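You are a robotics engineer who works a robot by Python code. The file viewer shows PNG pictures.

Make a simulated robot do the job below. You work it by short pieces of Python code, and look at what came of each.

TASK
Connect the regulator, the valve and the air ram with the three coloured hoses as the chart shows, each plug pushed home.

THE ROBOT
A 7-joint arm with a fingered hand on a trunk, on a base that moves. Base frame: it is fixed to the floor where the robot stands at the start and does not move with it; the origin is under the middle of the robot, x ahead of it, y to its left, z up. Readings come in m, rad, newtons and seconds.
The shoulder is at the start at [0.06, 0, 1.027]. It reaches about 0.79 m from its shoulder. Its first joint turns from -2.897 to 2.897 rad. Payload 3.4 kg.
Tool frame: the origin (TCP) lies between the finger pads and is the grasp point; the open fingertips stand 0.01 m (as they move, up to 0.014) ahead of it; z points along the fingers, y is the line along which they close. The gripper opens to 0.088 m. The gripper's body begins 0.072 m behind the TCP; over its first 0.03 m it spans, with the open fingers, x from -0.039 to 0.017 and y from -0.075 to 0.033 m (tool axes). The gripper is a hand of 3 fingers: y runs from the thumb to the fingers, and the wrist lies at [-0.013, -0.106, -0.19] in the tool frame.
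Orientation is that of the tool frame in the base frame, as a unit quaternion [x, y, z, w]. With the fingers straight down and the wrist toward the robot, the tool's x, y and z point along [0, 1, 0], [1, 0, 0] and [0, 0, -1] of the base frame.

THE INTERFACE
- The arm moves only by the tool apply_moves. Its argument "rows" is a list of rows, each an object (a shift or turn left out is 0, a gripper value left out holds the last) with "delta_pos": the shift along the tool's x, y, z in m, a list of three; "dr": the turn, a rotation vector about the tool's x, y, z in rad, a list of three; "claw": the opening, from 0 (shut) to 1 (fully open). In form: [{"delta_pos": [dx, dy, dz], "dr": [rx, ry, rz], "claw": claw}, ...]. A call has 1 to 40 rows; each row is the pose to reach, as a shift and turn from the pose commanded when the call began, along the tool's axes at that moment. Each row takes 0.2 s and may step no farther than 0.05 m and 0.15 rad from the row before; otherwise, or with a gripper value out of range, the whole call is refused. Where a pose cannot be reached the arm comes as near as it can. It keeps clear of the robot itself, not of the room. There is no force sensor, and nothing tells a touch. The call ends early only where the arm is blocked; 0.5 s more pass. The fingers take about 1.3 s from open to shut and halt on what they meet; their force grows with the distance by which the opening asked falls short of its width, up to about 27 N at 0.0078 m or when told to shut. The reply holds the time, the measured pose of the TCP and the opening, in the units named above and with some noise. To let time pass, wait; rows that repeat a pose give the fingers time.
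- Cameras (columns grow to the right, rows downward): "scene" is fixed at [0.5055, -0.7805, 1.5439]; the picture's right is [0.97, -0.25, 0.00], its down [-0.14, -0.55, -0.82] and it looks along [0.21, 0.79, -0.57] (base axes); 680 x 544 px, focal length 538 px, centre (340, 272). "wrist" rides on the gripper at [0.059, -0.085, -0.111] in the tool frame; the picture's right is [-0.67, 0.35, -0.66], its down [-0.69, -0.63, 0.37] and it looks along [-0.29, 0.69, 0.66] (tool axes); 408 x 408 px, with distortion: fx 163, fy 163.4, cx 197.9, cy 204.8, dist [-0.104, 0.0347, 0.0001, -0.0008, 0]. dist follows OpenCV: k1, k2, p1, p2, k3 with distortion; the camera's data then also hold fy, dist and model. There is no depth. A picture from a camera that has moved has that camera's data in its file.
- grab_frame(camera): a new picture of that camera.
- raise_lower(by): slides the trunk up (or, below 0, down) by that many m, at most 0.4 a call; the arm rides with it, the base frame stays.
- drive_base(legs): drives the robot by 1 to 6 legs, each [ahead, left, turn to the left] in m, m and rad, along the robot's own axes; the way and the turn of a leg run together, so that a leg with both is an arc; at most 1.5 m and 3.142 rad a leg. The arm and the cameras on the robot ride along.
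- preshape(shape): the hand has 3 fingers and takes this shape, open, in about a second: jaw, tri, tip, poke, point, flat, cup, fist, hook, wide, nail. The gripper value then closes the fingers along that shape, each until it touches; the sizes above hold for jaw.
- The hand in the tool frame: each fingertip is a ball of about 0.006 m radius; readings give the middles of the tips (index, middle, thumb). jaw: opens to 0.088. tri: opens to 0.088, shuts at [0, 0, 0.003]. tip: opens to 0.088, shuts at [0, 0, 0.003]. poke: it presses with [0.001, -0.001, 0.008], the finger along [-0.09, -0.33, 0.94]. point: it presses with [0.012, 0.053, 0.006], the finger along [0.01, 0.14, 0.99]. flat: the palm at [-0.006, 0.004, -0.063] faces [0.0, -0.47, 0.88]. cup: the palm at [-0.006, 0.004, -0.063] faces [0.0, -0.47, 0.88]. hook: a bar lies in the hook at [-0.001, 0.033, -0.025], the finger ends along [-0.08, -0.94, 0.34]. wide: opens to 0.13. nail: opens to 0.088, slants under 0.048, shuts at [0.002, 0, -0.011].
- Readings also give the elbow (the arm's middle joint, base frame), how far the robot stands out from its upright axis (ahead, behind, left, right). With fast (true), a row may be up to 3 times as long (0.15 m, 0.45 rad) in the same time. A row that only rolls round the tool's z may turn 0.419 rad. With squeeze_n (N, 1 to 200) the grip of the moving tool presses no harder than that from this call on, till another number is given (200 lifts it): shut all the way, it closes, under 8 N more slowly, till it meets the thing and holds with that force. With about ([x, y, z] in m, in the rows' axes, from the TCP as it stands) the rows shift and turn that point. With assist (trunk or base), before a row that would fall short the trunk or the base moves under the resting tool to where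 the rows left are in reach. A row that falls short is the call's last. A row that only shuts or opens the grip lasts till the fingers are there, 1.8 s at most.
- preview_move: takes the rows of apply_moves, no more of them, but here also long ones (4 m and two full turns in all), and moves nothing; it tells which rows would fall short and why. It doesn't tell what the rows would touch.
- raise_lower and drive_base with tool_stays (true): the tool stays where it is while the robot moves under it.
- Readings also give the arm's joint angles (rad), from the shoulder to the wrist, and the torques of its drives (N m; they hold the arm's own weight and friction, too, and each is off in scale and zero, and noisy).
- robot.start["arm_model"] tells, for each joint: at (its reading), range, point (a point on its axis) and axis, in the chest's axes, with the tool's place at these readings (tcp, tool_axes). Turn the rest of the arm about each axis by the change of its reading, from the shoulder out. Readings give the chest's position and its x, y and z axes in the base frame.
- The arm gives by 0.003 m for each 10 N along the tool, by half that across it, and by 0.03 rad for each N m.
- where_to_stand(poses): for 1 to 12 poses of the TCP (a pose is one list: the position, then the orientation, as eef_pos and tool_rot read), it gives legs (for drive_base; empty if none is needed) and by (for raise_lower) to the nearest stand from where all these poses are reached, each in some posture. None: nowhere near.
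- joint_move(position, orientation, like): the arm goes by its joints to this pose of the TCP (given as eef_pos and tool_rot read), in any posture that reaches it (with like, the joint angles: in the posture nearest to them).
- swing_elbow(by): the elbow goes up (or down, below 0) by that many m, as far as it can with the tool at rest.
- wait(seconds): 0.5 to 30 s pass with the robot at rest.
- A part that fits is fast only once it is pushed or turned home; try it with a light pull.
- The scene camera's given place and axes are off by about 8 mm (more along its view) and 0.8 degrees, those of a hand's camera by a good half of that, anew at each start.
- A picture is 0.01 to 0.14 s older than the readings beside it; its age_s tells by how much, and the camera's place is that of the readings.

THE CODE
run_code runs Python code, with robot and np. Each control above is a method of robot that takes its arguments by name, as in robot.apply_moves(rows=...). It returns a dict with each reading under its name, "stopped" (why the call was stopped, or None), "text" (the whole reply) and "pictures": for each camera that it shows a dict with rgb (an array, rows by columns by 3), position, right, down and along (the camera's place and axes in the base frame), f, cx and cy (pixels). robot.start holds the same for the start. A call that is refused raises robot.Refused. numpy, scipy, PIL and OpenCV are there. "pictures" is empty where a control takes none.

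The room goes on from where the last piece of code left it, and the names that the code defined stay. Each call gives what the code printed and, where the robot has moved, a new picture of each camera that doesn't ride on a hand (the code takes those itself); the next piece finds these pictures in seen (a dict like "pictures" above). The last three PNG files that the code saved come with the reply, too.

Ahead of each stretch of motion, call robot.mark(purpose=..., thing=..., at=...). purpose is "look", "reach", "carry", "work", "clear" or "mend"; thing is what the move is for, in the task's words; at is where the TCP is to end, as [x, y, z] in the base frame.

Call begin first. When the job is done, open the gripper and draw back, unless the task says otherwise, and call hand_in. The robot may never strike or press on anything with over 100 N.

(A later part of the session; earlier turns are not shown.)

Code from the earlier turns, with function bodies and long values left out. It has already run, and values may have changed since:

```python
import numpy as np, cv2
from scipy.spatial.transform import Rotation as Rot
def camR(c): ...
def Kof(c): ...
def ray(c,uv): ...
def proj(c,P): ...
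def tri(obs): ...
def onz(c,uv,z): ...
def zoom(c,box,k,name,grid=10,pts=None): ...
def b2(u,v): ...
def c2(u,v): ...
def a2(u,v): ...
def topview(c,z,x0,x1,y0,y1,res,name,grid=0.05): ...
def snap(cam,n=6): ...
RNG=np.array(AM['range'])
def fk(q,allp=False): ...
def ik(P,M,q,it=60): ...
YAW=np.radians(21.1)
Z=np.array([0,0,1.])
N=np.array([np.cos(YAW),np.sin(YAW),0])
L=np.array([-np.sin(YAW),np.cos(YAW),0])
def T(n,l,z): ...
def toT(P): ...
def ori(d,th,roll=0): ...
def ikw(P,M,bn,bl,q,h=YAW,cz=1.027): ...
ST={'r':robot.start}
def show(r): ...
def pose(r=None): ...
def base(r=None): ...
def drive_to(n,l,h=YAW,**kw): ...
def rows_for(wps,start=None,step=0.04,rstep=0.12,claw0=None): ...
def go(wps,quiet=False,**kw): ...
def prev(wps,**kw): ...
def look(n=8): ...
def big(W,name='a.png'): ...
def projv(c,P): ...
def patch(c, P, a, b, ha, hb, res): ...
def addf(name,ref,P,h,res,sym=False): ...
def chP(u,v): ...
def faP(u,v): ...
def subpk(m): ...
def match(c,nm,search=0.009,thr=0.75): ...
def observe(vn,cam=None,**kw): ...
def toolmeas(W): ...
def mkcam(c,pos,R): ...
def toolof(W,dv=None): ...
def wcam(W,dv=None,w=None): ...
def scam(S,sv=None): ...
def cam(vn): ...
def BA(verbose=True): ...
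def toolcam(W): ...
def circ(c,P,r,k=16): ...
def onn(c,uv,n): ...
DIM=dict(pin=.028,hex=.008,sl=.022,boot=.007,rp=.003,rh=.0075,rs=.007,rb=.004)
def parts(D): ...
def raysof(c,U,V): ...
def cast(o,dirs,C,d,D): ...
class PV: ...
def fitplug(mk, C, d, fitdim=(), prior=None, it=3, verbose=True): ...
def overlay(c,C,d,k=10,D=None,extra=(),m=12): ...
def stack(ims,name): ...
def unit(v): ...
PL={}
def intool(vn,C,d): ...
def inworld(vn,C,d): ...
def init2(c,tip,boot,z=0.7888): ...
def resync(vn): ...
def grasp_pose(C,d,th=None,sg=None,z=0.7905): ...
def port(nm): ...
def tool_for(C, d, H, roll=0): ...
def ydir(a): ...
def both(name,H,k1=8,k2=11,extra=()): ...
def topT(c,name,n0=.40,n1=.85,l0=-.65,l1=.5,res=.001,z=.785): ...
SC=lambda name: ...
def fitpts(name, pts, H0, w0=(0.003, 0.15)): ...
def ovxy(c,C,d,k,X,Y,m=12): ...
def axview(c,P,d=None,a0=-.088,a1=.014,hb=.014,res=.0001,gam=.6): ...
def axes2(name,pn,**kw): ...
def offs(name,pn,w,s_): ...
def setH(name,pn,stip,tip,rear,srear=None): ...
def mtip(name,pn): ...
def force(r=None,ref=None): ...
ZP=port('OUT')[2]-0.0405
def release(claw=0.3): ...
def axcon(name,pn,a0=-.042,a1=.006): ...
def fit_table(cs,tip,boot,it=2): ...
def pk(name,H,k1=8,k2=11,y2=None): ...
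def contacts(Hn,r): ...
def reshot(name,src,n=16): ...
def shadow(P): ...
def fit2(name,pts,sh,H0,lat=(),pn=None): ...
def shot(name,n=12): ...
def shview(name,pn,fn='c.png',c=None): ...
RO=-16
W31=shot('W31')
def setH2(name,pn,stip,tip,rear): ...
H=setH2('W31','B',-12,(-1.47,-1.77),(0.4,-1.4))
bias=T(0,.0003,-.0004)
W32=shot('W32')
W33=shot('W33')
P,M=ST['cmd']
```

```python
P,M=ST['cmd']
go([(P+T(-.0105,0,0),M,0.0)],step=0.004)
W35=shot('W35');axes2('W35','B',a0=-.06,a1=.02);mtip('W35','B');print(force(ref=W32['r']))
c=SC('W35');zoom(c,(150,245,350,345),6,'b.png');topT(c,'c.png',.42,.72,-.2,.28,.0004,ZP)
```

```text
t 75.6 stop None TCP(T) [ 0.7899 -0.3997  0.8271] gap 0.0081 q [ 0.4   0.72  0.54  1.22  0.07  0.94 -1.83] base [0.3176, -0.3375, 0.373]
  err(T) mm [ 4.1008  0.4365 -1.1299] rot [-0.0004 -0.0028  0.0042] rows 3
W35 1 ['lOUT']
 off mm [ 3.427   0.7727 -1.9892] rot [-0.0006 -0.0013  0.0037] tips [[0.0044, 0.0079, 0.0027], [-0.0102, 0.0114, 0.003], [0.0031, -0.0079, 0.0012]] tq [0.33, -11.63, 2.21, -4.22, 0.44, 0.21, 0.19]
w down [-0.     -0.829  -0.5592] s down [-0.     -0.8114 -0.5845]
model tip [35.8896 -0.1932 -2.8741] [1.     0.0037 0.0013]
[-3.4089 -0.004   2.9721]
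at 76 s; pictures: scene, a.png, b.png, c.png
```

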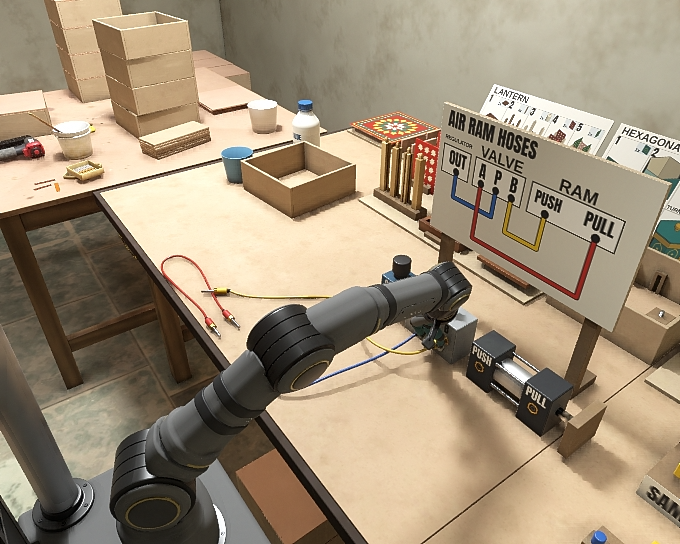

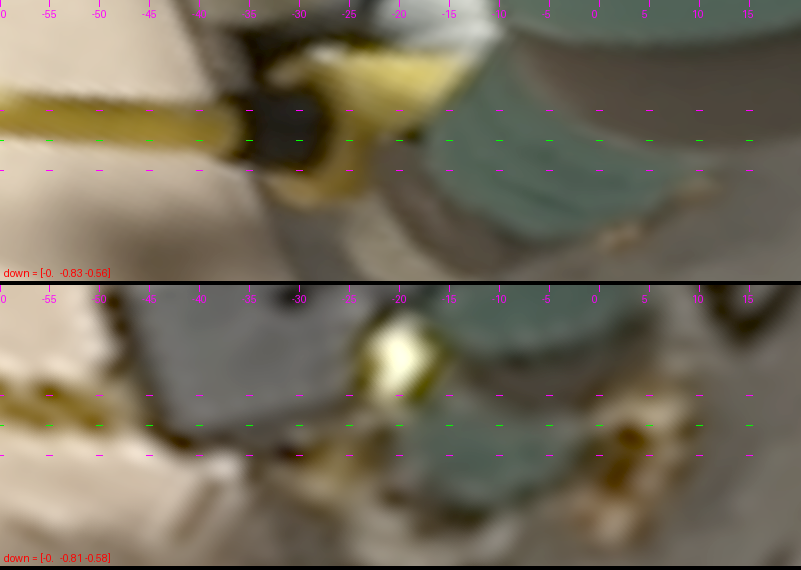

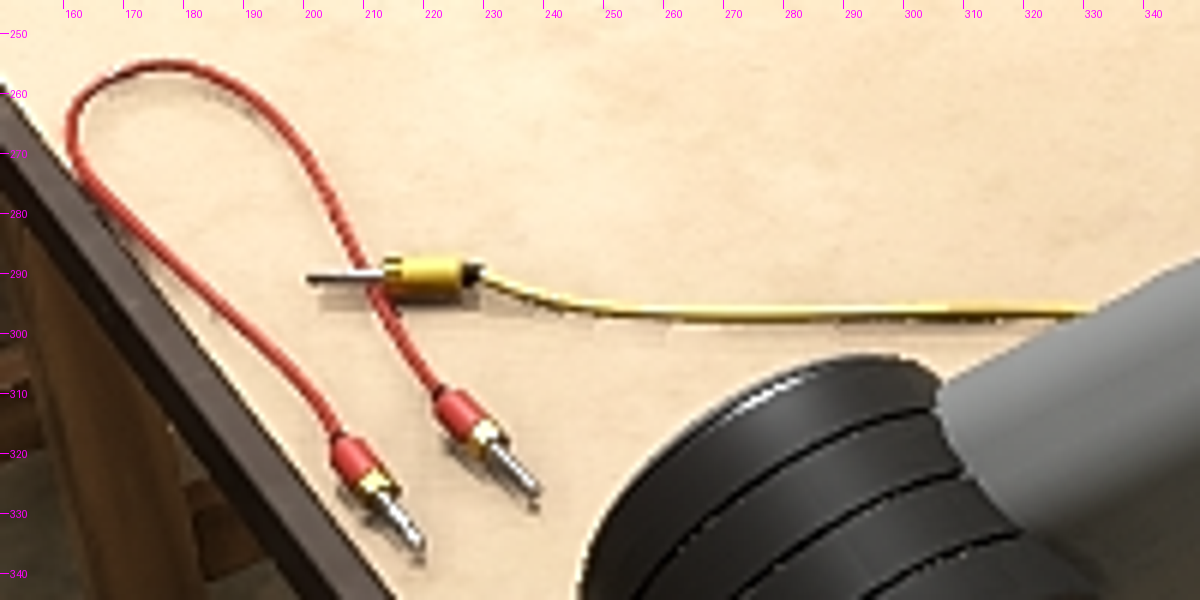

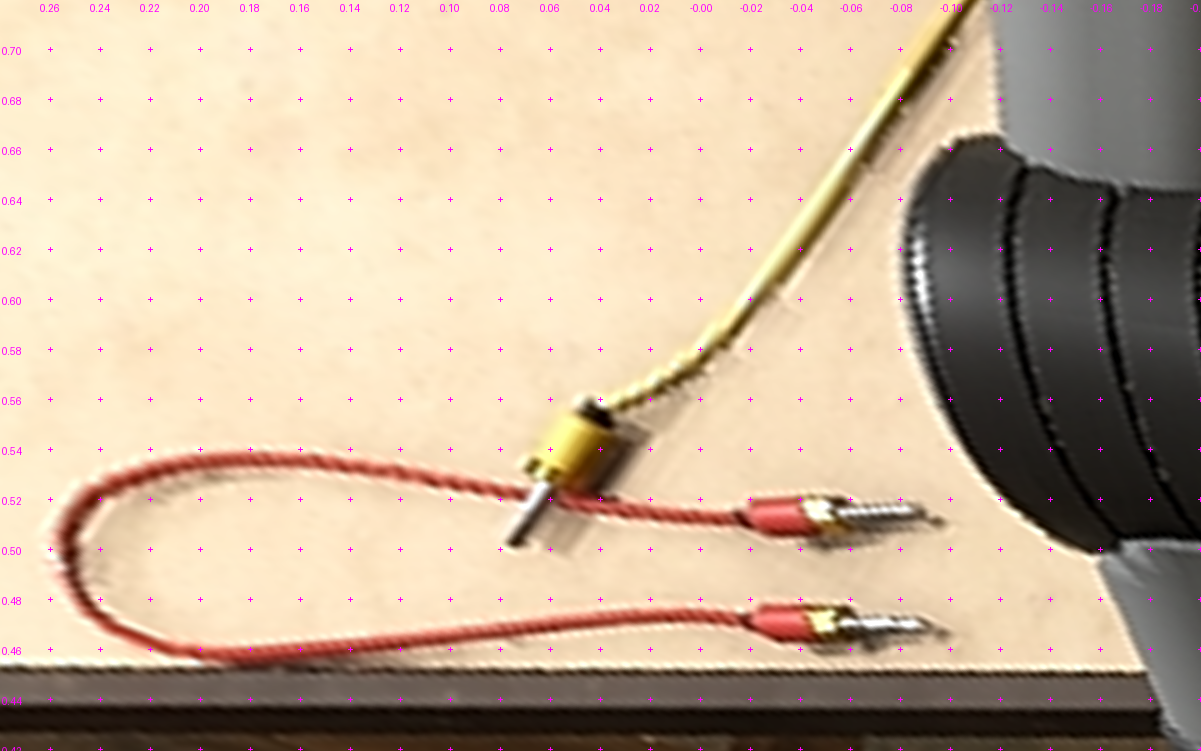

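```python
def ikpath(poses,bn,bl,q,cz=0.9076,n=8):
    out=[];Rb=Rot.from_euler('z',YAW).as_matrix();mid=RNG.mean(1);half=(RNG[:,1]-RNG[:,0])/2
    Pa,Ma=fk(q)
    for P,M in poses:
        Pb,Mb=Rb.T@(P-T(bn,bl,cz)),Rb.T@M;rv=Rot.from_matrix(Ma.T@Mb).as_rotvec()
        for i in range(1,n+1):
            Pi,Mi=Pa+(Pb-Pa)*i/n,Ma@Rot.from_rotvec(rv*i/n).as_matrix()
            p_,m_,pts,axs=fk(q,True);J=np.r_[np.cross(axs,p_-pts).T,axs.T]
            g=-((q-mid)/half)**5/half;q=q+0.15*(np.eye(7)-np.linalg.pinv(J)@J)@g
            q,e=ik(Pi,Mi,q)
        Pa,Ma=Pb,Mb;out.append((q.round(2),round(e,4),toT(Rb@fk(q,True)[2][3]+T(bn,bl,cz)).round(2)))
    return out
q=np.array(ST['r']['joint angles'])
for bl in(-.25,-.15,-.05):
    print(bl)
    for o in ikpath([(T(.66,bl+.1,.92),ori(ydir(-60),7)),(T(.58,bl/2+.08,.92),ori(ydir(-140),7)),(T(.54,.045,.86),ori(ydir(-213),7)),(T(.54,.045,.796),ori(ydir(-213),7))],.175,bl,q)[1:]:print('  ',*o)
G=(T(.54,.045,.796),ori(ydir(147),7))
print(robot.where_to_stand(poses=[[float(v) for v in np.r_[G[0],Rot.from_matrix(G[1]).as_quat()]]])['text'])
```

```text
-0.25
   [-0.05  0.38  0.94  1.56 -0.89  1.69  1.88] 0.0001 [ 0.35 -0.22  1.14]
   [-0.81  0.85 -0.03  0.84 -0.01  2.01  2.89] 0.0359 [ 0.39 -0.09  1.05]
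   [-0.85  0.89 -0.1   0.99  0.03  1.92  2.87] 0.0001 [ 0.39 -0.09  1.05]
-0.15
   [ 0.22  0.22  1.04  1.72 -0.81  1.55  1.79] 0.0 [ 0.31 -0.14  1.16]
   [-0.15  0.62  0.72  1.38 -0.38  1.95  3.  ] 0.0 [ 0.4 -0.1  1.1]
   [-0.23  0.67  0.58  1.47 -0.36  1.77  2.99] 0.0001 [ 0.41 -0.09  1.09]
-0.05
   [ 0.5   0.02  1.1   1.86 -0.69  1.38  1.61] 0.0 [ 0.27 -0.03  1.17]
   [ 0.24  0.44  0.86  1.67 -0.44  1.85  2.81] 0.0 [ 0.37 -0.06  1.13]
   [ 0.15  0.52  0.74  1.76 -0.46  1.67  2.85] 0.0 [ 0.39 -0.05  1.12]
legs: [[0.0, 0.3, 0.0]]
by: 0.0
at 76 s; pictures: scene
```

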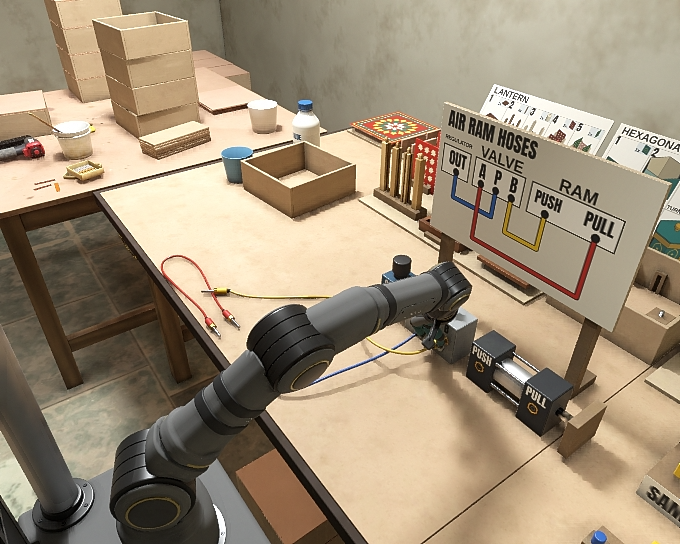

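```python
P,M=ST['cmd'];P=P+T(.003,-.001,.001)
rel=[(P,M,0.27),(P+T(-.003,-.001,.013),M,0.27),(P+T(-.018,-.001,.04),M,0.3)]
robot.mark(purpose='clear',thing='yellow hose plug in valve B',at=list(T(.62,-.38,.91)))
go(rel+[(T(.71,-.39,.905),ori(ydir(-25),14,-8),0.3),(T(.62,-.38,.91),ori(ydir(-80),7),0.3)],step=0.04)
W36=shot('W36');big(W36,'c.png')
c=SC('W36');stack([axview(c,port(p_),a0=-.06,a1=.02)[0] for p_ in('OUT','P','B')],'a.png')
stack([axview(cam('W36'),port(p_),a0=-.06,a1=.02)[0] for p_ in('OUT','P','B')],'b.png')
```

```text
t 79.6 stop None TCP(T) [ 0.6214 -0.3794  0.9109] gap 0.0244 q [ 0.52 -0.25  0.57  2.11  0.16  0.59 -0.24] base [0.3174, -0.3375, 0.373]
  err(T) mm [1.367  0.5704 0.9   ] rot [-0.0084 -0.002  -0.0033] rows 17
W36 15 ['dA', 'dP', 'dB', 'dPUSH', 'bl', 'br', 'yl', 'yr', 'rl', 'A', 'lOUT', 'lA', 'lP', 'PULL', 'lPULL']
 off mm [ 0.7398 -0.1324  0.2703] rot [-0.0074 -0.003  -0.0007] tips [[0.0051, 0.0185, 0.0034], [-0.0105, 0.019, 0.0029], [0.0007, -0.0198, 0.0028]] tq [0.3, -3.33, -0.44, -4.78, -0.03, -0.31, 0.05]
at 80 s; pictures: scene, c.png, a.png, b.png
```

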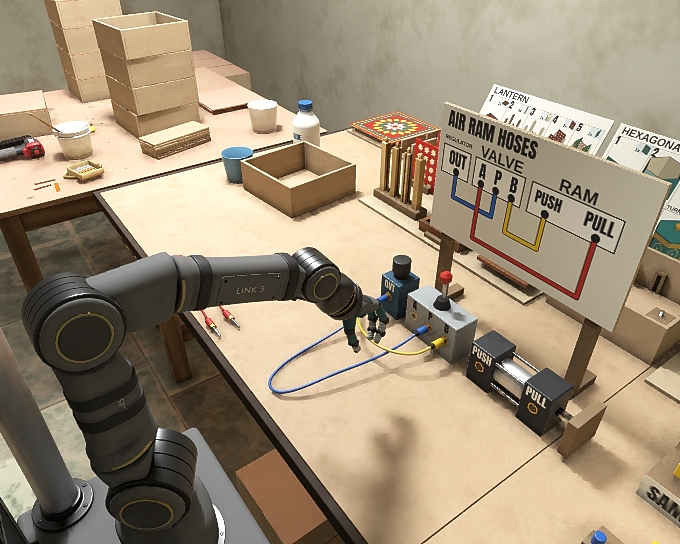

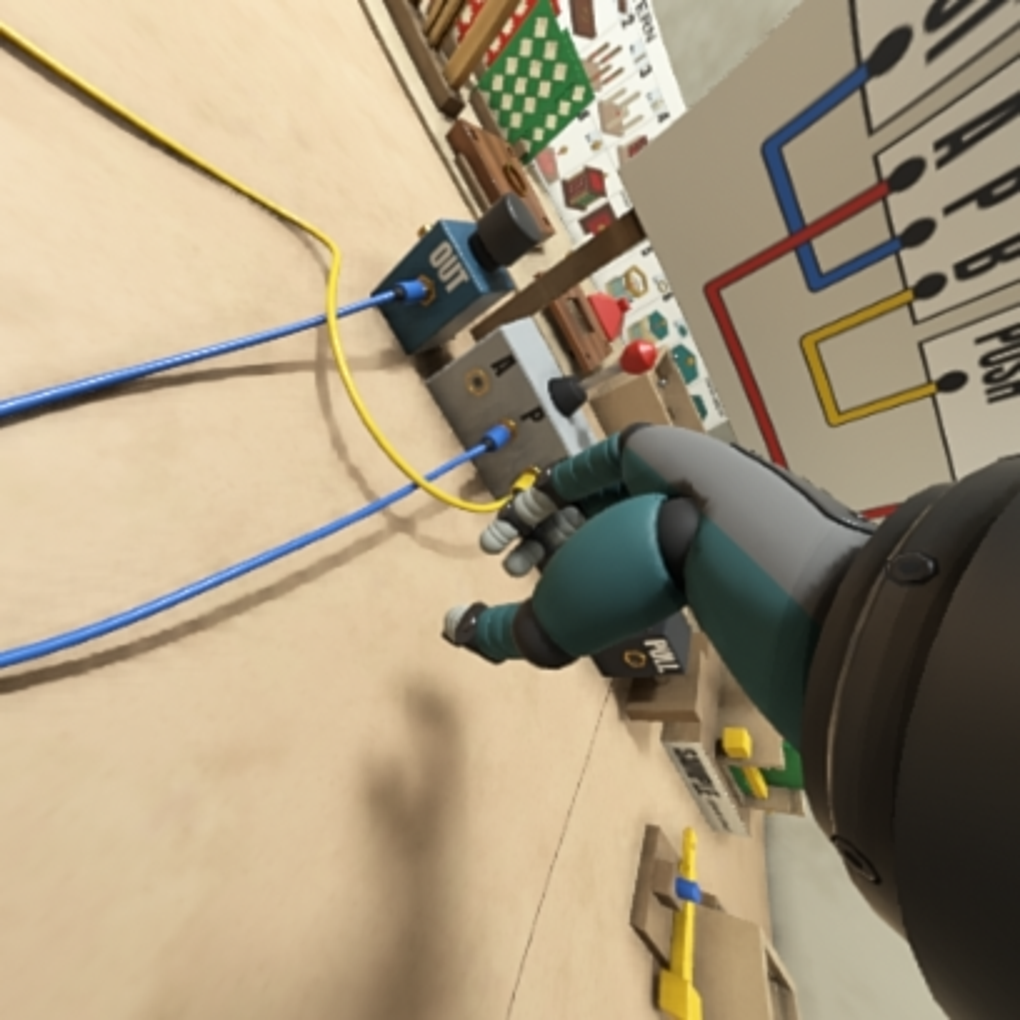

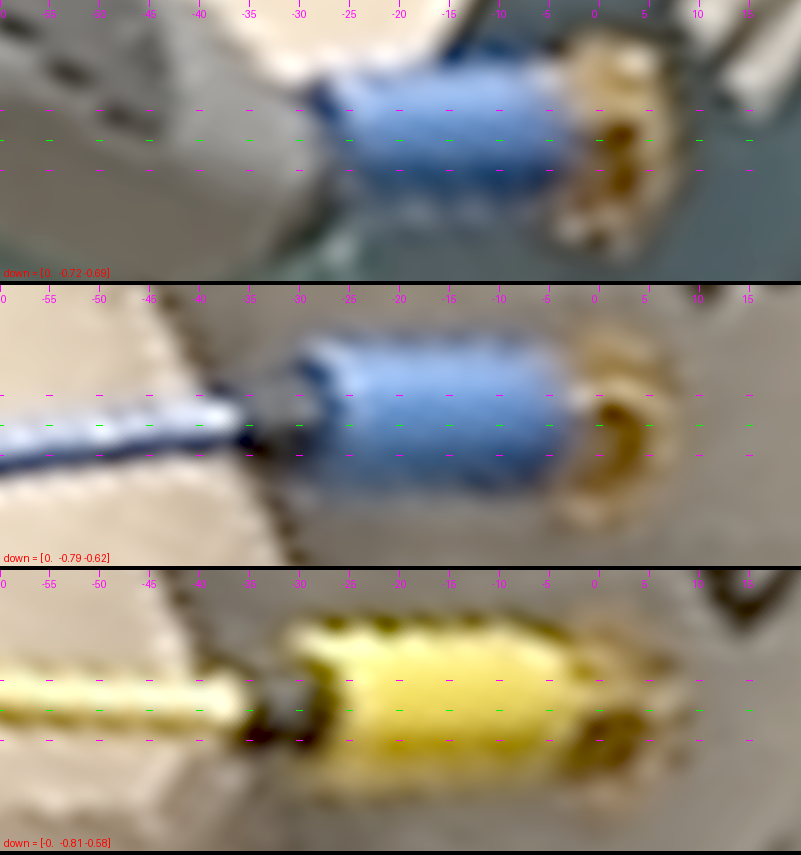

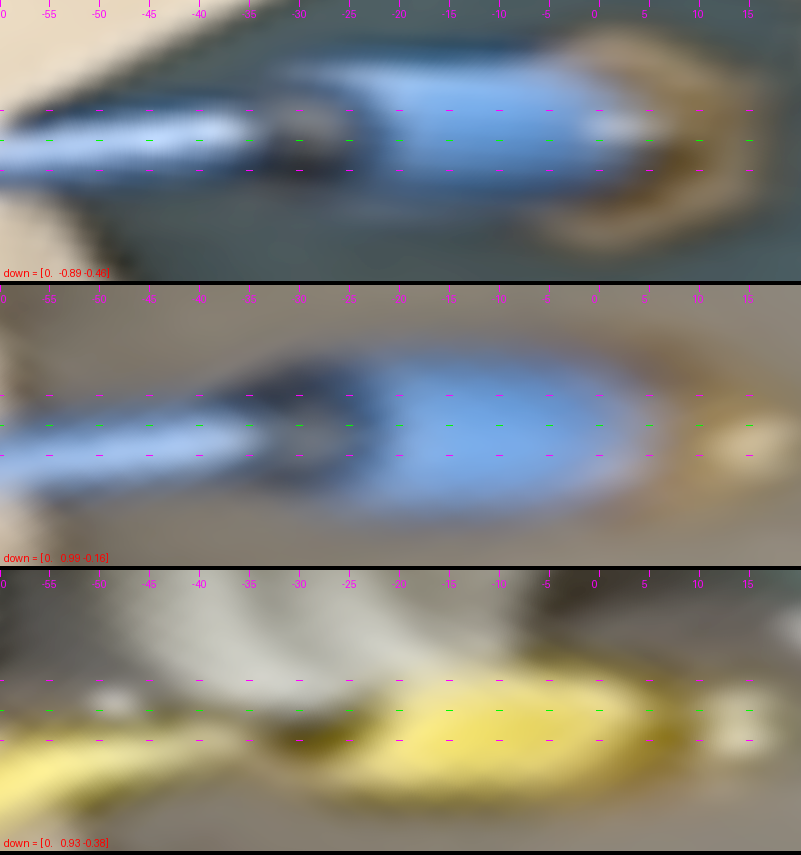

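```python
robot.mark(purpose='reach',thing='second yellow hose plug',at=list(T(.54,.045,.796)))
r=drive_to(0.172,-0.02)
print(toT(np.r_[base()[0],0]),np.degrees(base()[1]))
W37=shot('W37');big(W37,'c.png')
c=SC('W35');C,d=init2(c,(200.5,290.7),(229.5,290),ZP+.005);print(toT(C),toT(d),np.degrees(np.arctan2(d@L,d@N)))
stack([overlay(c,C,d,10),overlay(cam('W37'),C,d,10)],'a.png');PL['y2']=(C,d)
G=grasp_pose(C,d,z=0.796)
prev([(T(.58,.04,.89),ori(ydir(-145),7)),(G[0]+Z*.05,G[1]),G])
```

```text
t 82.3 stop None TCP(T) [0.6184 0.0273 0.9099] gap 0.0244 q [ 0.52 -0.25  0.57  2.11  0.16  0.59 -0.24] base [0.164, 0.0435, 0.372]
[ 0.1687 -0.0185  0.    ] 21.420500149628722
W37 8 ['A', 'lOUT', 'lA', 'lP', 'lB', 'PUSH', 'lPUSH', 'lPULL']
 off mm [-0.0468 -0.0123  0.0386] rot [0.0008 0.0002 0.0006] tips [[0.0051, 0.0185, 0.0034], [-0.0105, 0.019, 0.0029], [0.0007, -0.0198, 0.0028]] tq [0.07, -3.12, -0.51, -4.87, 0.07, -0.38, 0.02]
[0.524  0.0543 0.7947] [-0.8363  0.5483  0.    ] 146.75031986749502
every row is in reach
fingertips at the last pose, as now bent (base frame): [[0.489, 0.216, 0.792], [0.475, 0.219, 0.794], [0.494, 0.255, 0.793]]
at 82 s; pictures: scene, c.png
```

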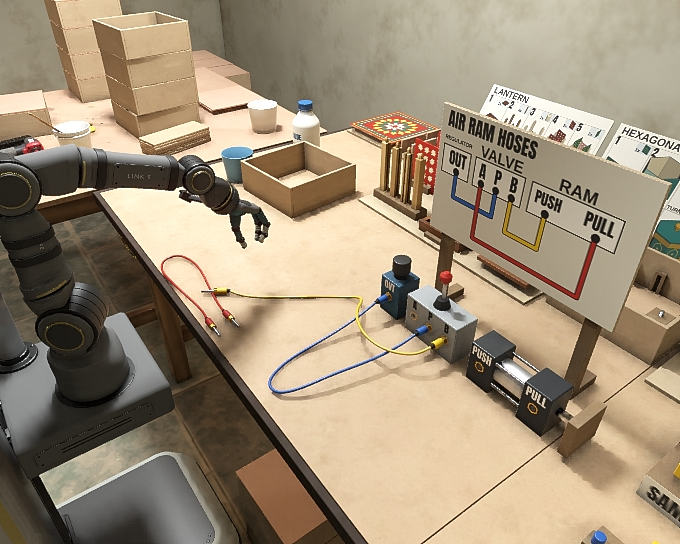

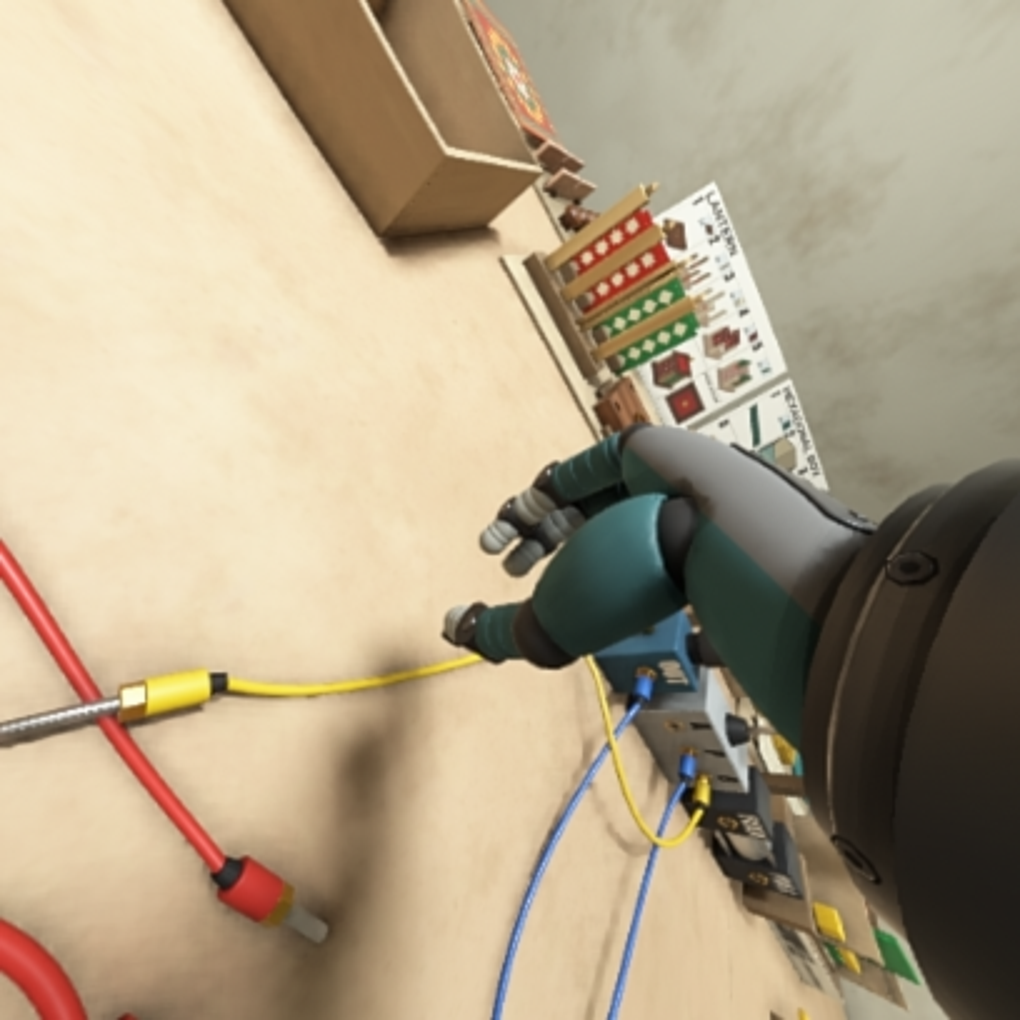

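```python
cw=cam('W37');cs=SC('W37')
zoom(cw,(0,255,110,310),10,'a.png');zoom(cs,(190,275,245,305),18,'b.png')
for nm,a,b in[('collar',(213.2,290.2),c2(120,705)),('sleeve rear',(226.3,289.8),c2(210,685)),('boot',(229.6,290),c2(227,683))]:
    P,e=tri([(cs,a),(cw,b)]);print(nm,toT(P),e)
```

```text
collar [0.5263 0.0601 0.7908] [0.0003 0.0003]
sleeve rear [0.5516 0.0433 0.7913] [0.0005 0.0005]
boot [0.5573 0.0388 0.7909] [0.0002 0.0002]
at 82 s; pictures: a.png, b.png
```

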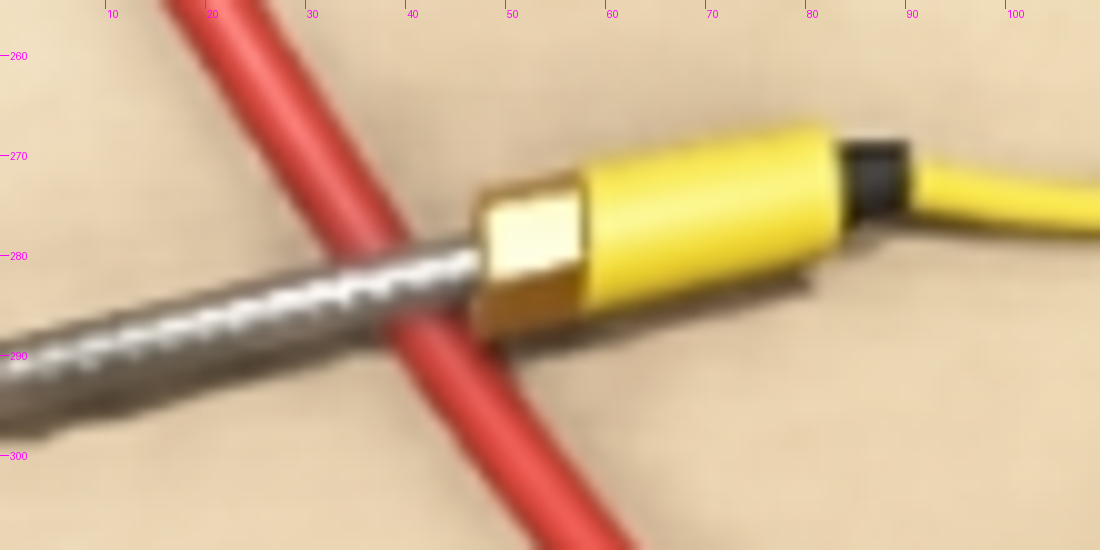

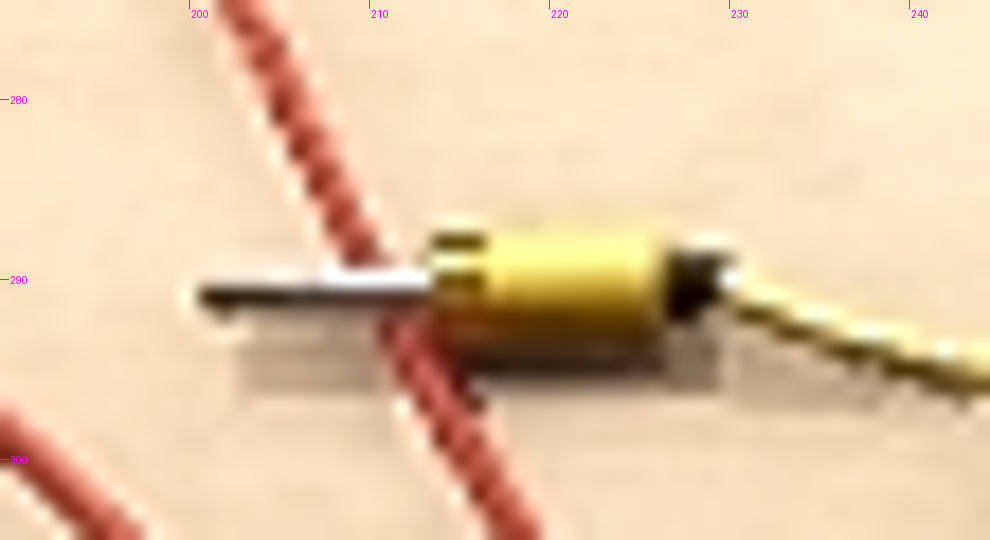

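```python
C=T(.5263,.0601,.7908);d=unit(T(.5263-.5573,.0601-.0388,0));print(np.degrees(np.arctan2(d@L,d@N)))
C,d,D=fitplug(lambda C,d:[PV(cw,C,d,ss=3),PV(cs,C,d,sig=.4,w=.4,ss=3)],C,d,it=1);print(toT(C),toT(d),np.degrees(np.arctan2(d@L,d@N)))
PL['y2']=(C,d);resync('W37')
G=grasp_pose(C,d,sg=-.0205,z=0.7905)
go([(T(.58,.04,.885),ori(ydir(-148),7),0.28),(G[0]+Z*.04,G[1],0.28)],rstep=0.14)
W38=shot('W38');big(W38,'c.png')
stack([overlay(cam('W38'),C,d,8),overlay(SC('W38'),C,d,10)],'b.png')
im=patch(cam('W38'),np.r_[C[:2],.786]-d*.01,d,-np.cross(Z,d),.045,.035,.0001)
for f in W38['r']['fingertips']:
    v=G[0]+G[1]@np.array(f)-C;cv2.circle(im,(int(450+(v@d+.01)/.0001),int(350-v@np.cross(Z,d)/.0001)),60,(0,255,0),1)
stack([im],'a.png')
```

```text
145.50716803741193
rms [np.float64(13.9), np.float64(26.2)] sd mm [0.0135 0.0124 0.0349 0.016  0.0446] {}
[0.5265 0.0603 0.7897] [-0.8255  0.5642  0.0158] 145.6465804309371
t 86.5 stop None TCP(T) [0.5419 0.0483 0.8304] gap 0.024 q [ 1.78 -0.91  1.7   1.73  0.36  1.71  1.9 ] base [0.1641, 0.0433, 0.372]
  err(T) mm [-1.6085  0.0806 -0.1   ] rot [-0.0007 -0.001  -0.0017] rows 18
W38 0 []
 off mm [-2.1512  0.1779  0.6543] rot [-0.0003 -0.0011 -0.002 ] tips [[0.0051, 0.0185, 0.0034], [-0.0081, 0.0184, 0.0029], [0.0005, -0.0197, 0.0026]] tq [0.42, 6.02, -3.96, -2.39, -0.42, 0.2, 0.05]
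at 87 s; pictures: scene, c.png, b.png, a.png
```

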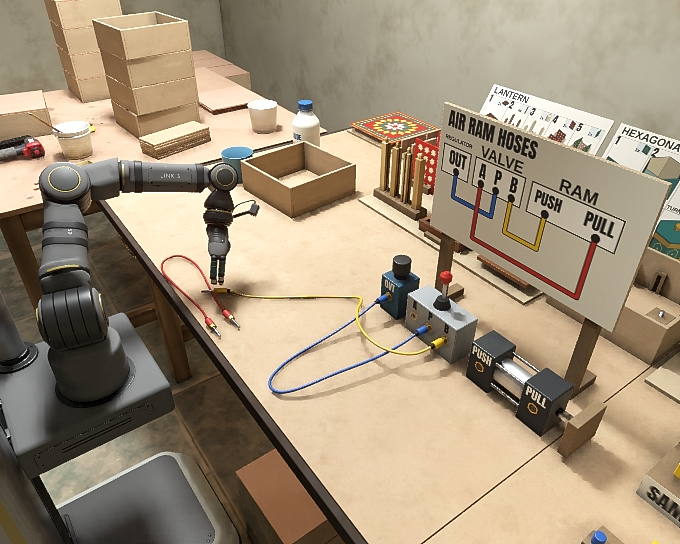

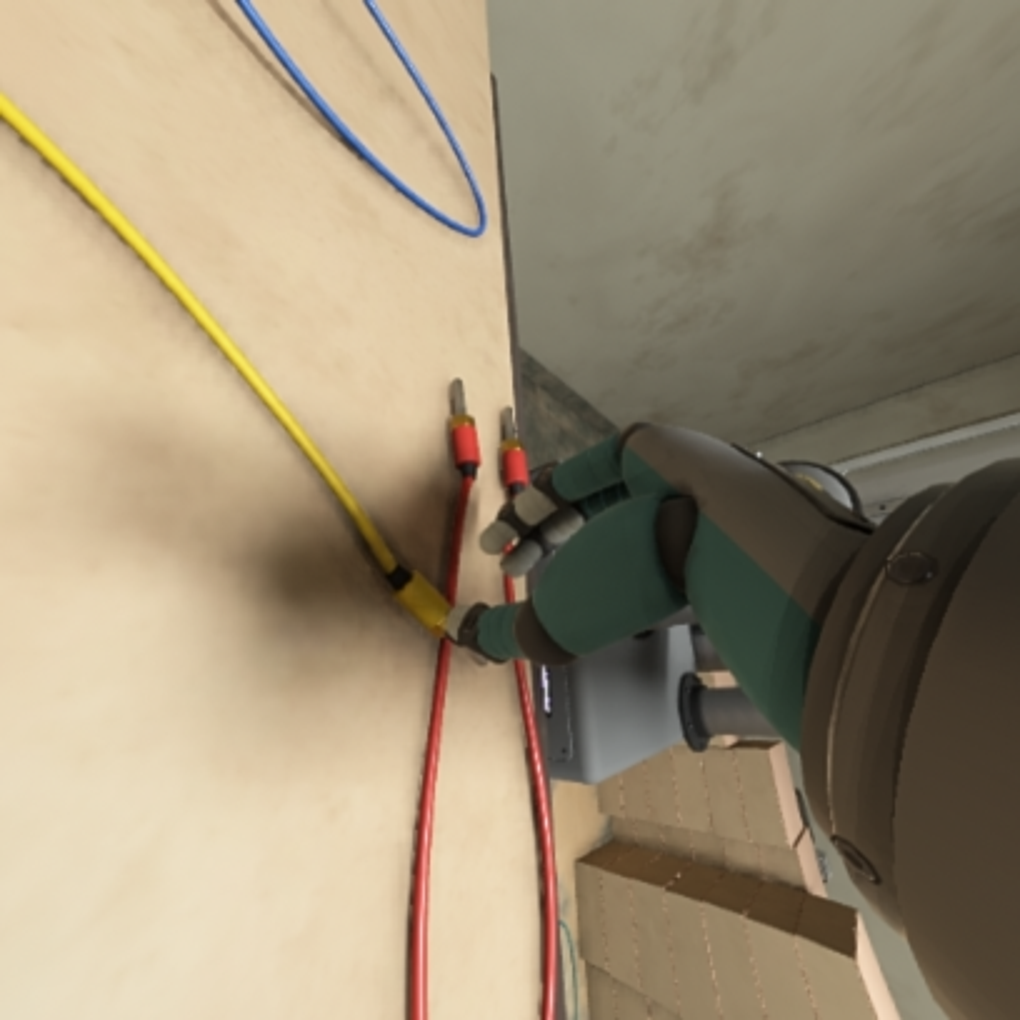

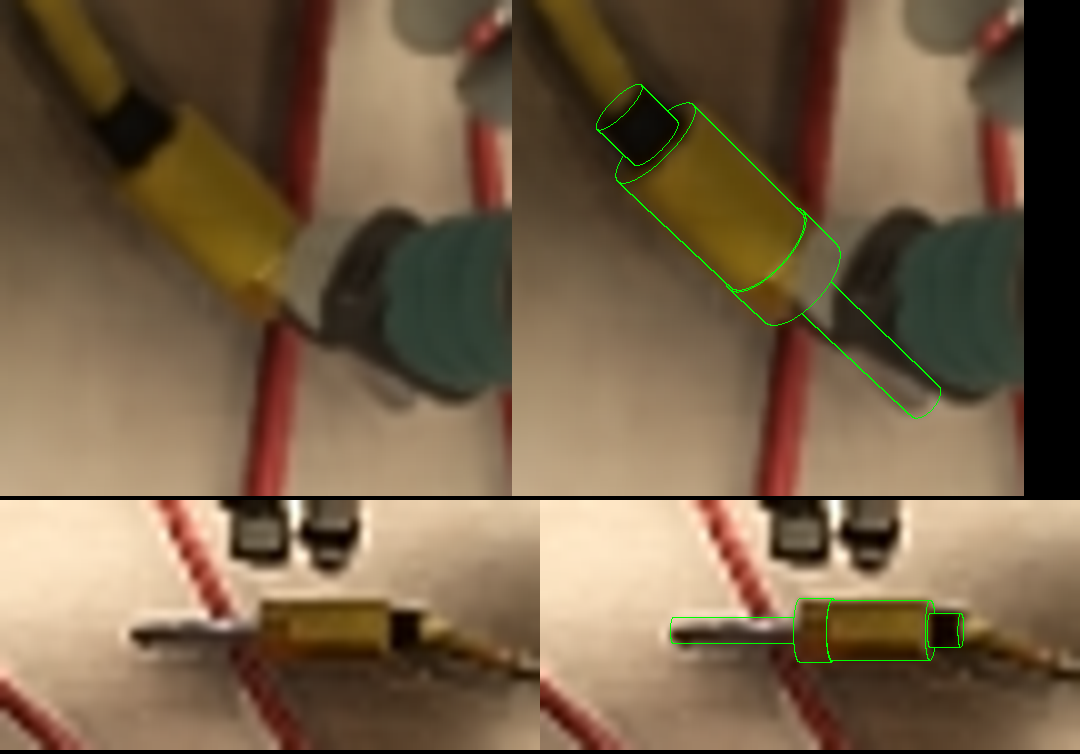

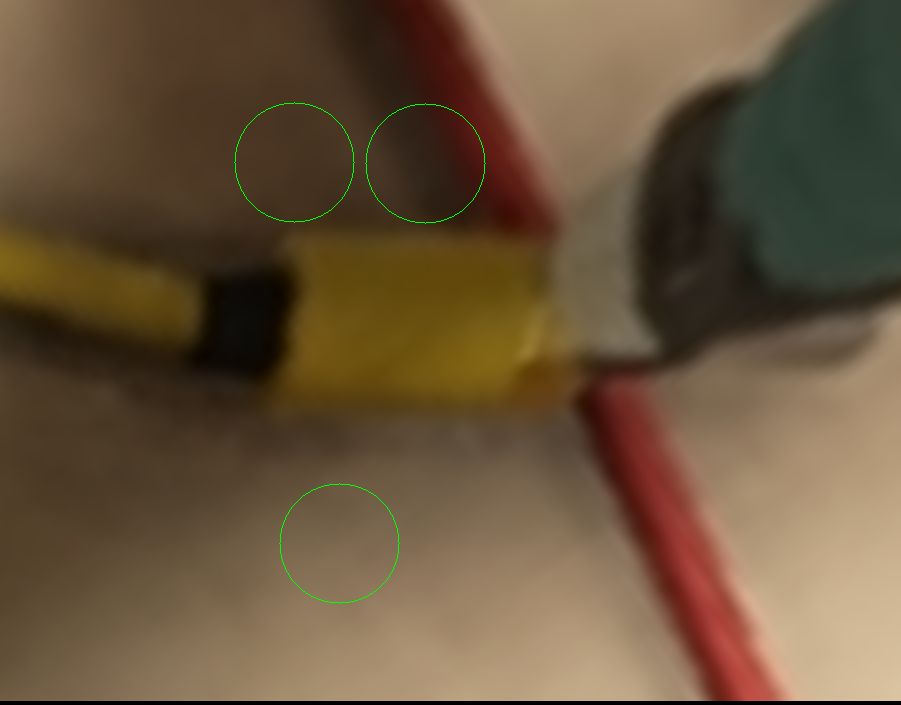

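```python
resync('W38')
G=grasp_pose(C,d,sg=-.0203,z=0.7903);G=(G[0]-G[1][:,1]*.0008,G[1])
go([(G[0]+Z*0.02,G[1],0.28),(G[0]+Z*0.007,G[1],0.28),(G[0],G[1],0.28),(G[0],G[1],0.28),(G[0],G[1],0.0)],squeeze_n=18)
W39=shot('W39')
H2=intool('W39',C,d);print(H2);both('W39',H2);contacts(H2,W39['r'])
```

```text
t 88.8 stop None TCP(T) [0.5466 0.0504 0.7913] gap 0.0098 q [ 1.82 -0.96  1.79  1.75  0.42  1.62  1.92] base [0.1641, 0.0433, 0.372]
  err(T) mm [2.7598 1.37   1.    ] rot [-0.0008 -0.0009 -0.0037] rows 5
W39 0 []
 off mm [1.7091 0.3654 0.9415] rot [-0.0011 -0.0016 -0.0024] tips [[0.0045, 0.011, 0.0032], [-0.0083, 0.0106, 0.003], [0.0002, -0.0107, 0.0018]] tq [-0.01, 6.59, -3.59, -2.11, -0.21, 0.08, -0.01]
(array([-0.0215,  0.0018,  0.0042]), array([-0.9946,  0.0024,  0.1042]))
s -26.0 dist 9.4 angle(+ = tip beyond the axis) 11
s -13.3 dist 8.8 angle(+ = tip beyond the axis) 1
s -21.9 dist 12.5 angle(+ = tip beyond the axis) -0
at 89 s; pictures: scene, b.png
```

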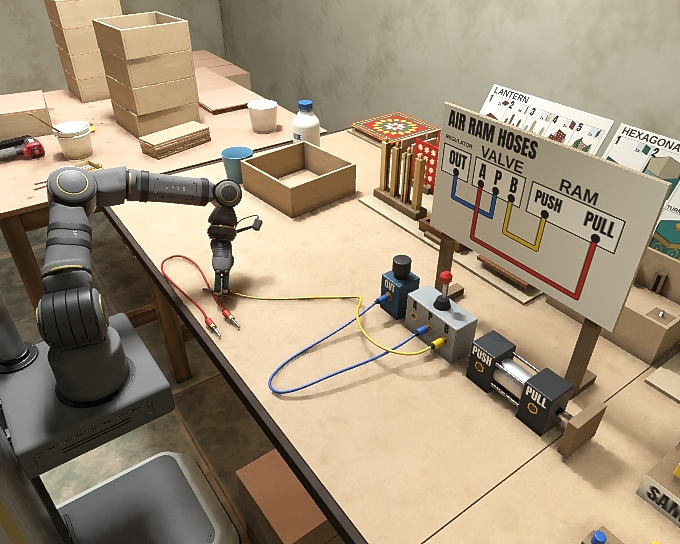

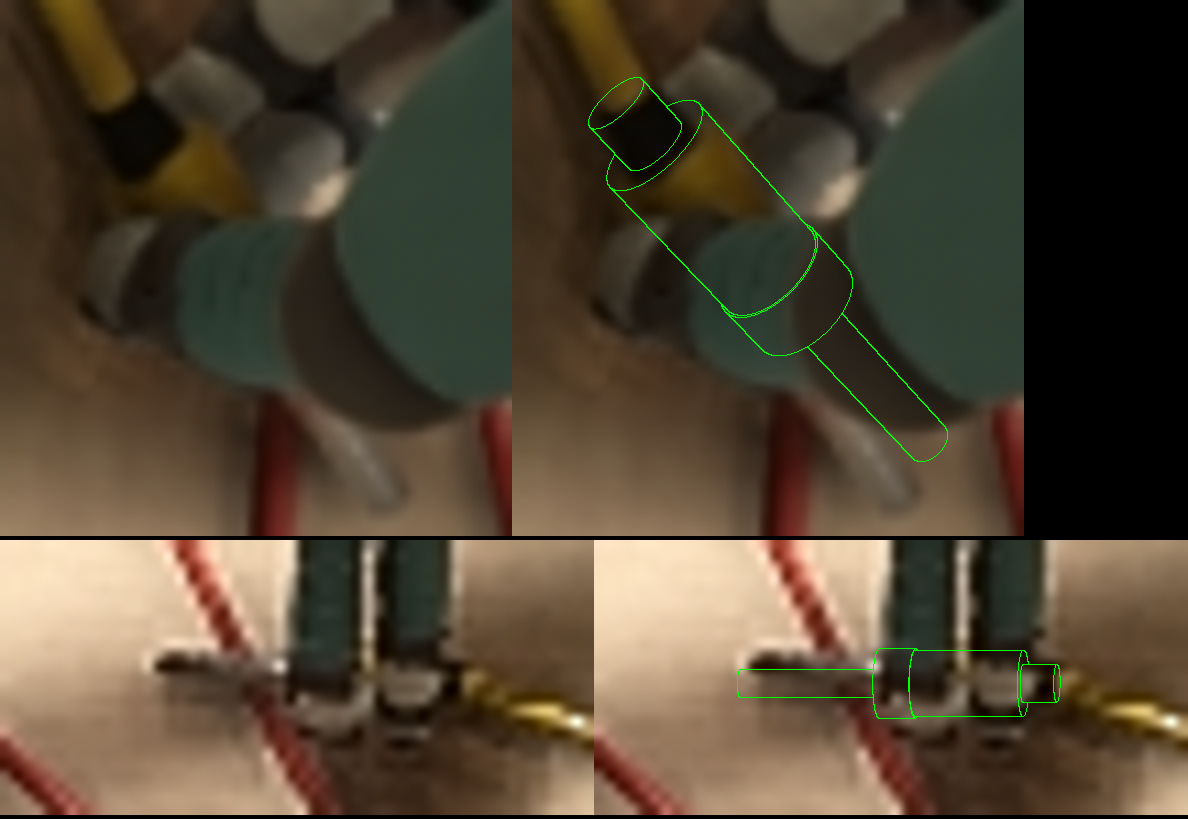

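```python
w_,s_=pk('W39',H2)
Hn=fitpts('W39',[('s',.029,s_(155,662),.4),('s',0,s_(290,670),.6),('s',-.037,s_(466,686),.5),('w',.028,w_(391,494),.5),('w',-.037,w_(113,108),.5),('w',-.03,w_(150,155),.6)],H2,w0=(.004,.3))
print(Hn);contacts(Hn,W39['r']);both('W39',Hn,10,12)
```

```text
res [-0.5  0.1 -0.5  0.  -1.5 -1.   0.   0.1 -0.2 -0.5 -0.8 -0.4 -0.1 -1.2  0.1 -0.4  0.1]
(array([-0.022 , -0.0029,  0.0044]), array([-0.9837, -0.1265,  0.1277]))
s -28.0 dist 10.7 angle(+ = tip beyond the axis) 13
s -15.4 dist 11.7 angle(+ = tip beyond the axis) 3
s -21.2 dist 10.6 angle(+ = tip beyond the axis) 0
at 89 s; pictures: b.png
```

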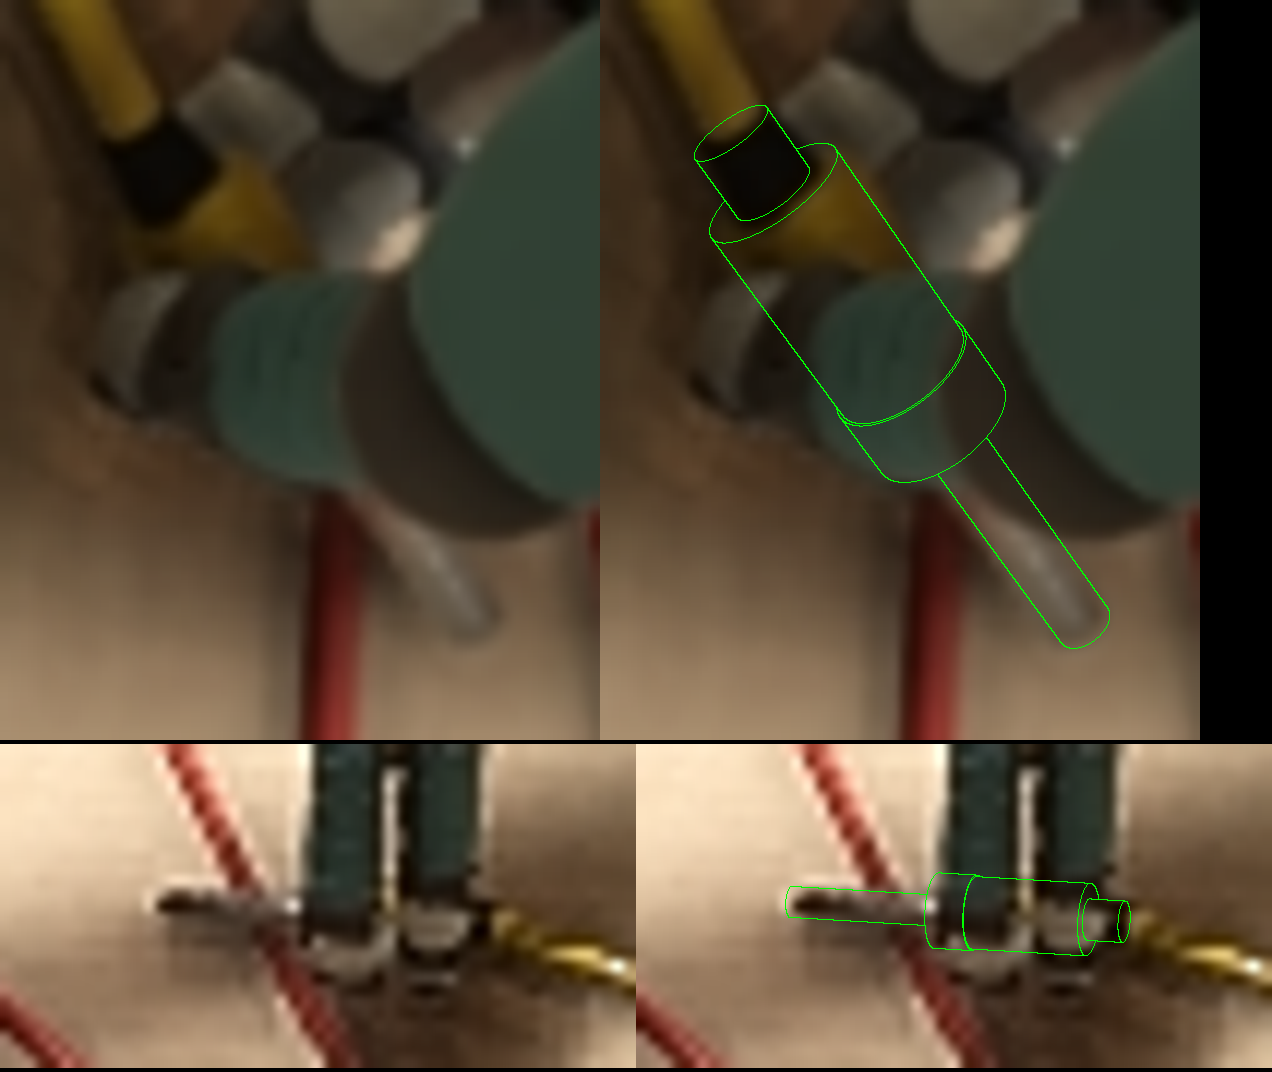

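```python
H=Hn
def pv2(wps):
    rows,_,_=rows_for(wps,step=.12,rstep=.4);t=robot.preview_move(rows=rows)['text'];print(len(rows),t.split('fingertips')[0])
P,M=ST['cmd']
A1=[(P+Z*.05,M),tool_for(T(.505,-.08,.90),ydir(-192),H),tool_for(T(.51,-.26,.92),ydir(-152),H)]
pv2(A1)
# the rest, shifted as if the base had moved 0.48 to the right
s_=T(0,.48,0)
A2=[tool_for(T(.51,-.26,.92)+s_,ydir(-152),H),tool_for(T(.56,-.46,.91)+s_,ydir(-98),H),tool_for(T(.69,-.53,.87)+s_,ydir(-40),H,-20),tool_for(port('PUSH')-N*.042+s_,N,H,-35),tool_for(port('PUSH')+N*.012+s_,N,H,-35)]
pv2(A1+A2)
print(ST['r']['elbow'],toT(np.array(ST['r']['elbow'])))
```

```text
5 every row is in reach

18 would fall short: row 15, 16, 17, 18 (row 15: joint 6 at its end (1 is at the shoulder); short by 0.02 m and 2.478 rad; the last pose is in reach with the trunk moved by 0.1 m; with assist the robot looks for a place from which the rows are in reach)

[0.2289, 0.2864, 1.0474] [0.3167 0.1848 1.0474]
at 89 s; pictures: scene
```

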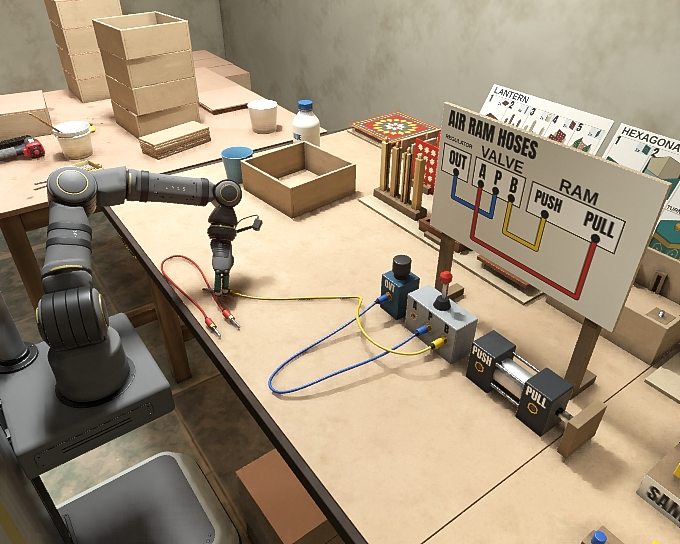

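```python
def pv2(wps):
    rows,_,_=rows_for(wps,step=.12,rstep=.3);last=np.zeros(3)
    for r in rows:
        v=np.array(r['dr']);a=np.linalg.norm(v)
        if a>1e-6:
            v2=v/a*(a-2*np.pi)
            if np.linalg.norm(v2-last)<np.linalg.norm(v-last):v=v2
        r['dr']=[float(x) for x in v];last=v
    t=robot.preview_move(rows=rows)['text'];print(len(rows),t.split('fingertips')[0])
pv2(A1+A2)
A3=[(P+Z*.05,M),tool_for(T(.505,-.03,.90),ydir(-185),H),tool_for(T(.53,-.03,.92),ydir(-140),H),tool_for(T(.56,-.46,.91)+s_,ydir(-98),H)]
pv2(A3+A2[2:])
```

```text
22 would fall short: row 22 (row 22: the arm is stretched; short by 0.013 m and 0.0 rad; the last pose is in reach with the trunk moved by 0.1 m; with assist the robot looks for a place from which the rows are in reach)

18 would fall short: row 18 (row 18: the arm is stretched; short by 0.013 m and 0.0 rad; the last pose is in reach with the trunk moved by 0.1 m; with assist the robot looks for a place from which the rows are in reach)
at 89 s; pictures: scene
```

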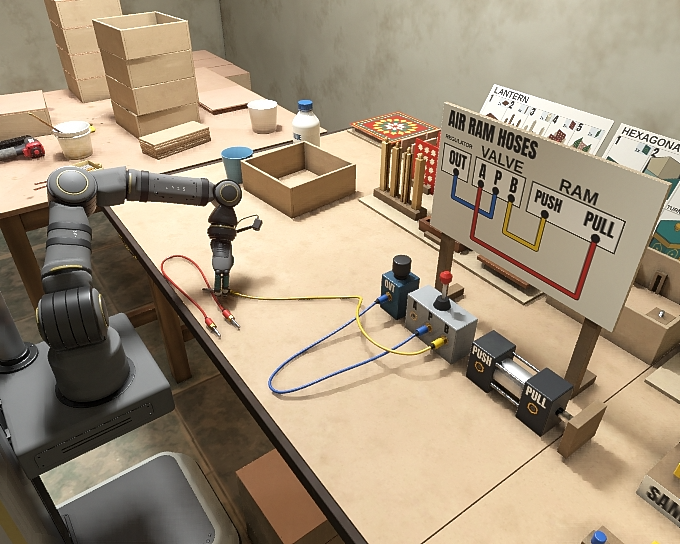

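```python
robot.mark(purpose='carry',thing='yellow hose plug to ram PUSH',at=list(tool_for(port('PUSH'),N,H,-35)[0]))
def trunk(by,**kw):
    r=robot.raise_lower(by=by,**kw);ST['r']=r;ST['cmd']=pose(r);show(r);return r
trunk(0.085)
W40=shot('W40');both('W40',H);big(W40,'c.png')
```

```text
t 90.4 stop None TCP(T) [0.5485 0.0495 0.8739] gap 0.0086 q [ 1.83 -0.96  1.79  1.76  0.42  1.62  1.92] base [0.1641, 0.0433, 0.372]
W40 0 []
 off mm [-2.0281 -0.1312  0.2789] rot [-0.0006 -0.0001  0.0009] tips [[0.0045, 0.011, 0.0032], [-0.0092, 0.0118, 0.003], [0.0003, -0.0096, 0.0023]] tq [-0.02, 7.42, -4.16, -2.46, -0.6, 0.16, 0.05]
at 90 s; pictures: scene, b.png, c.png
```

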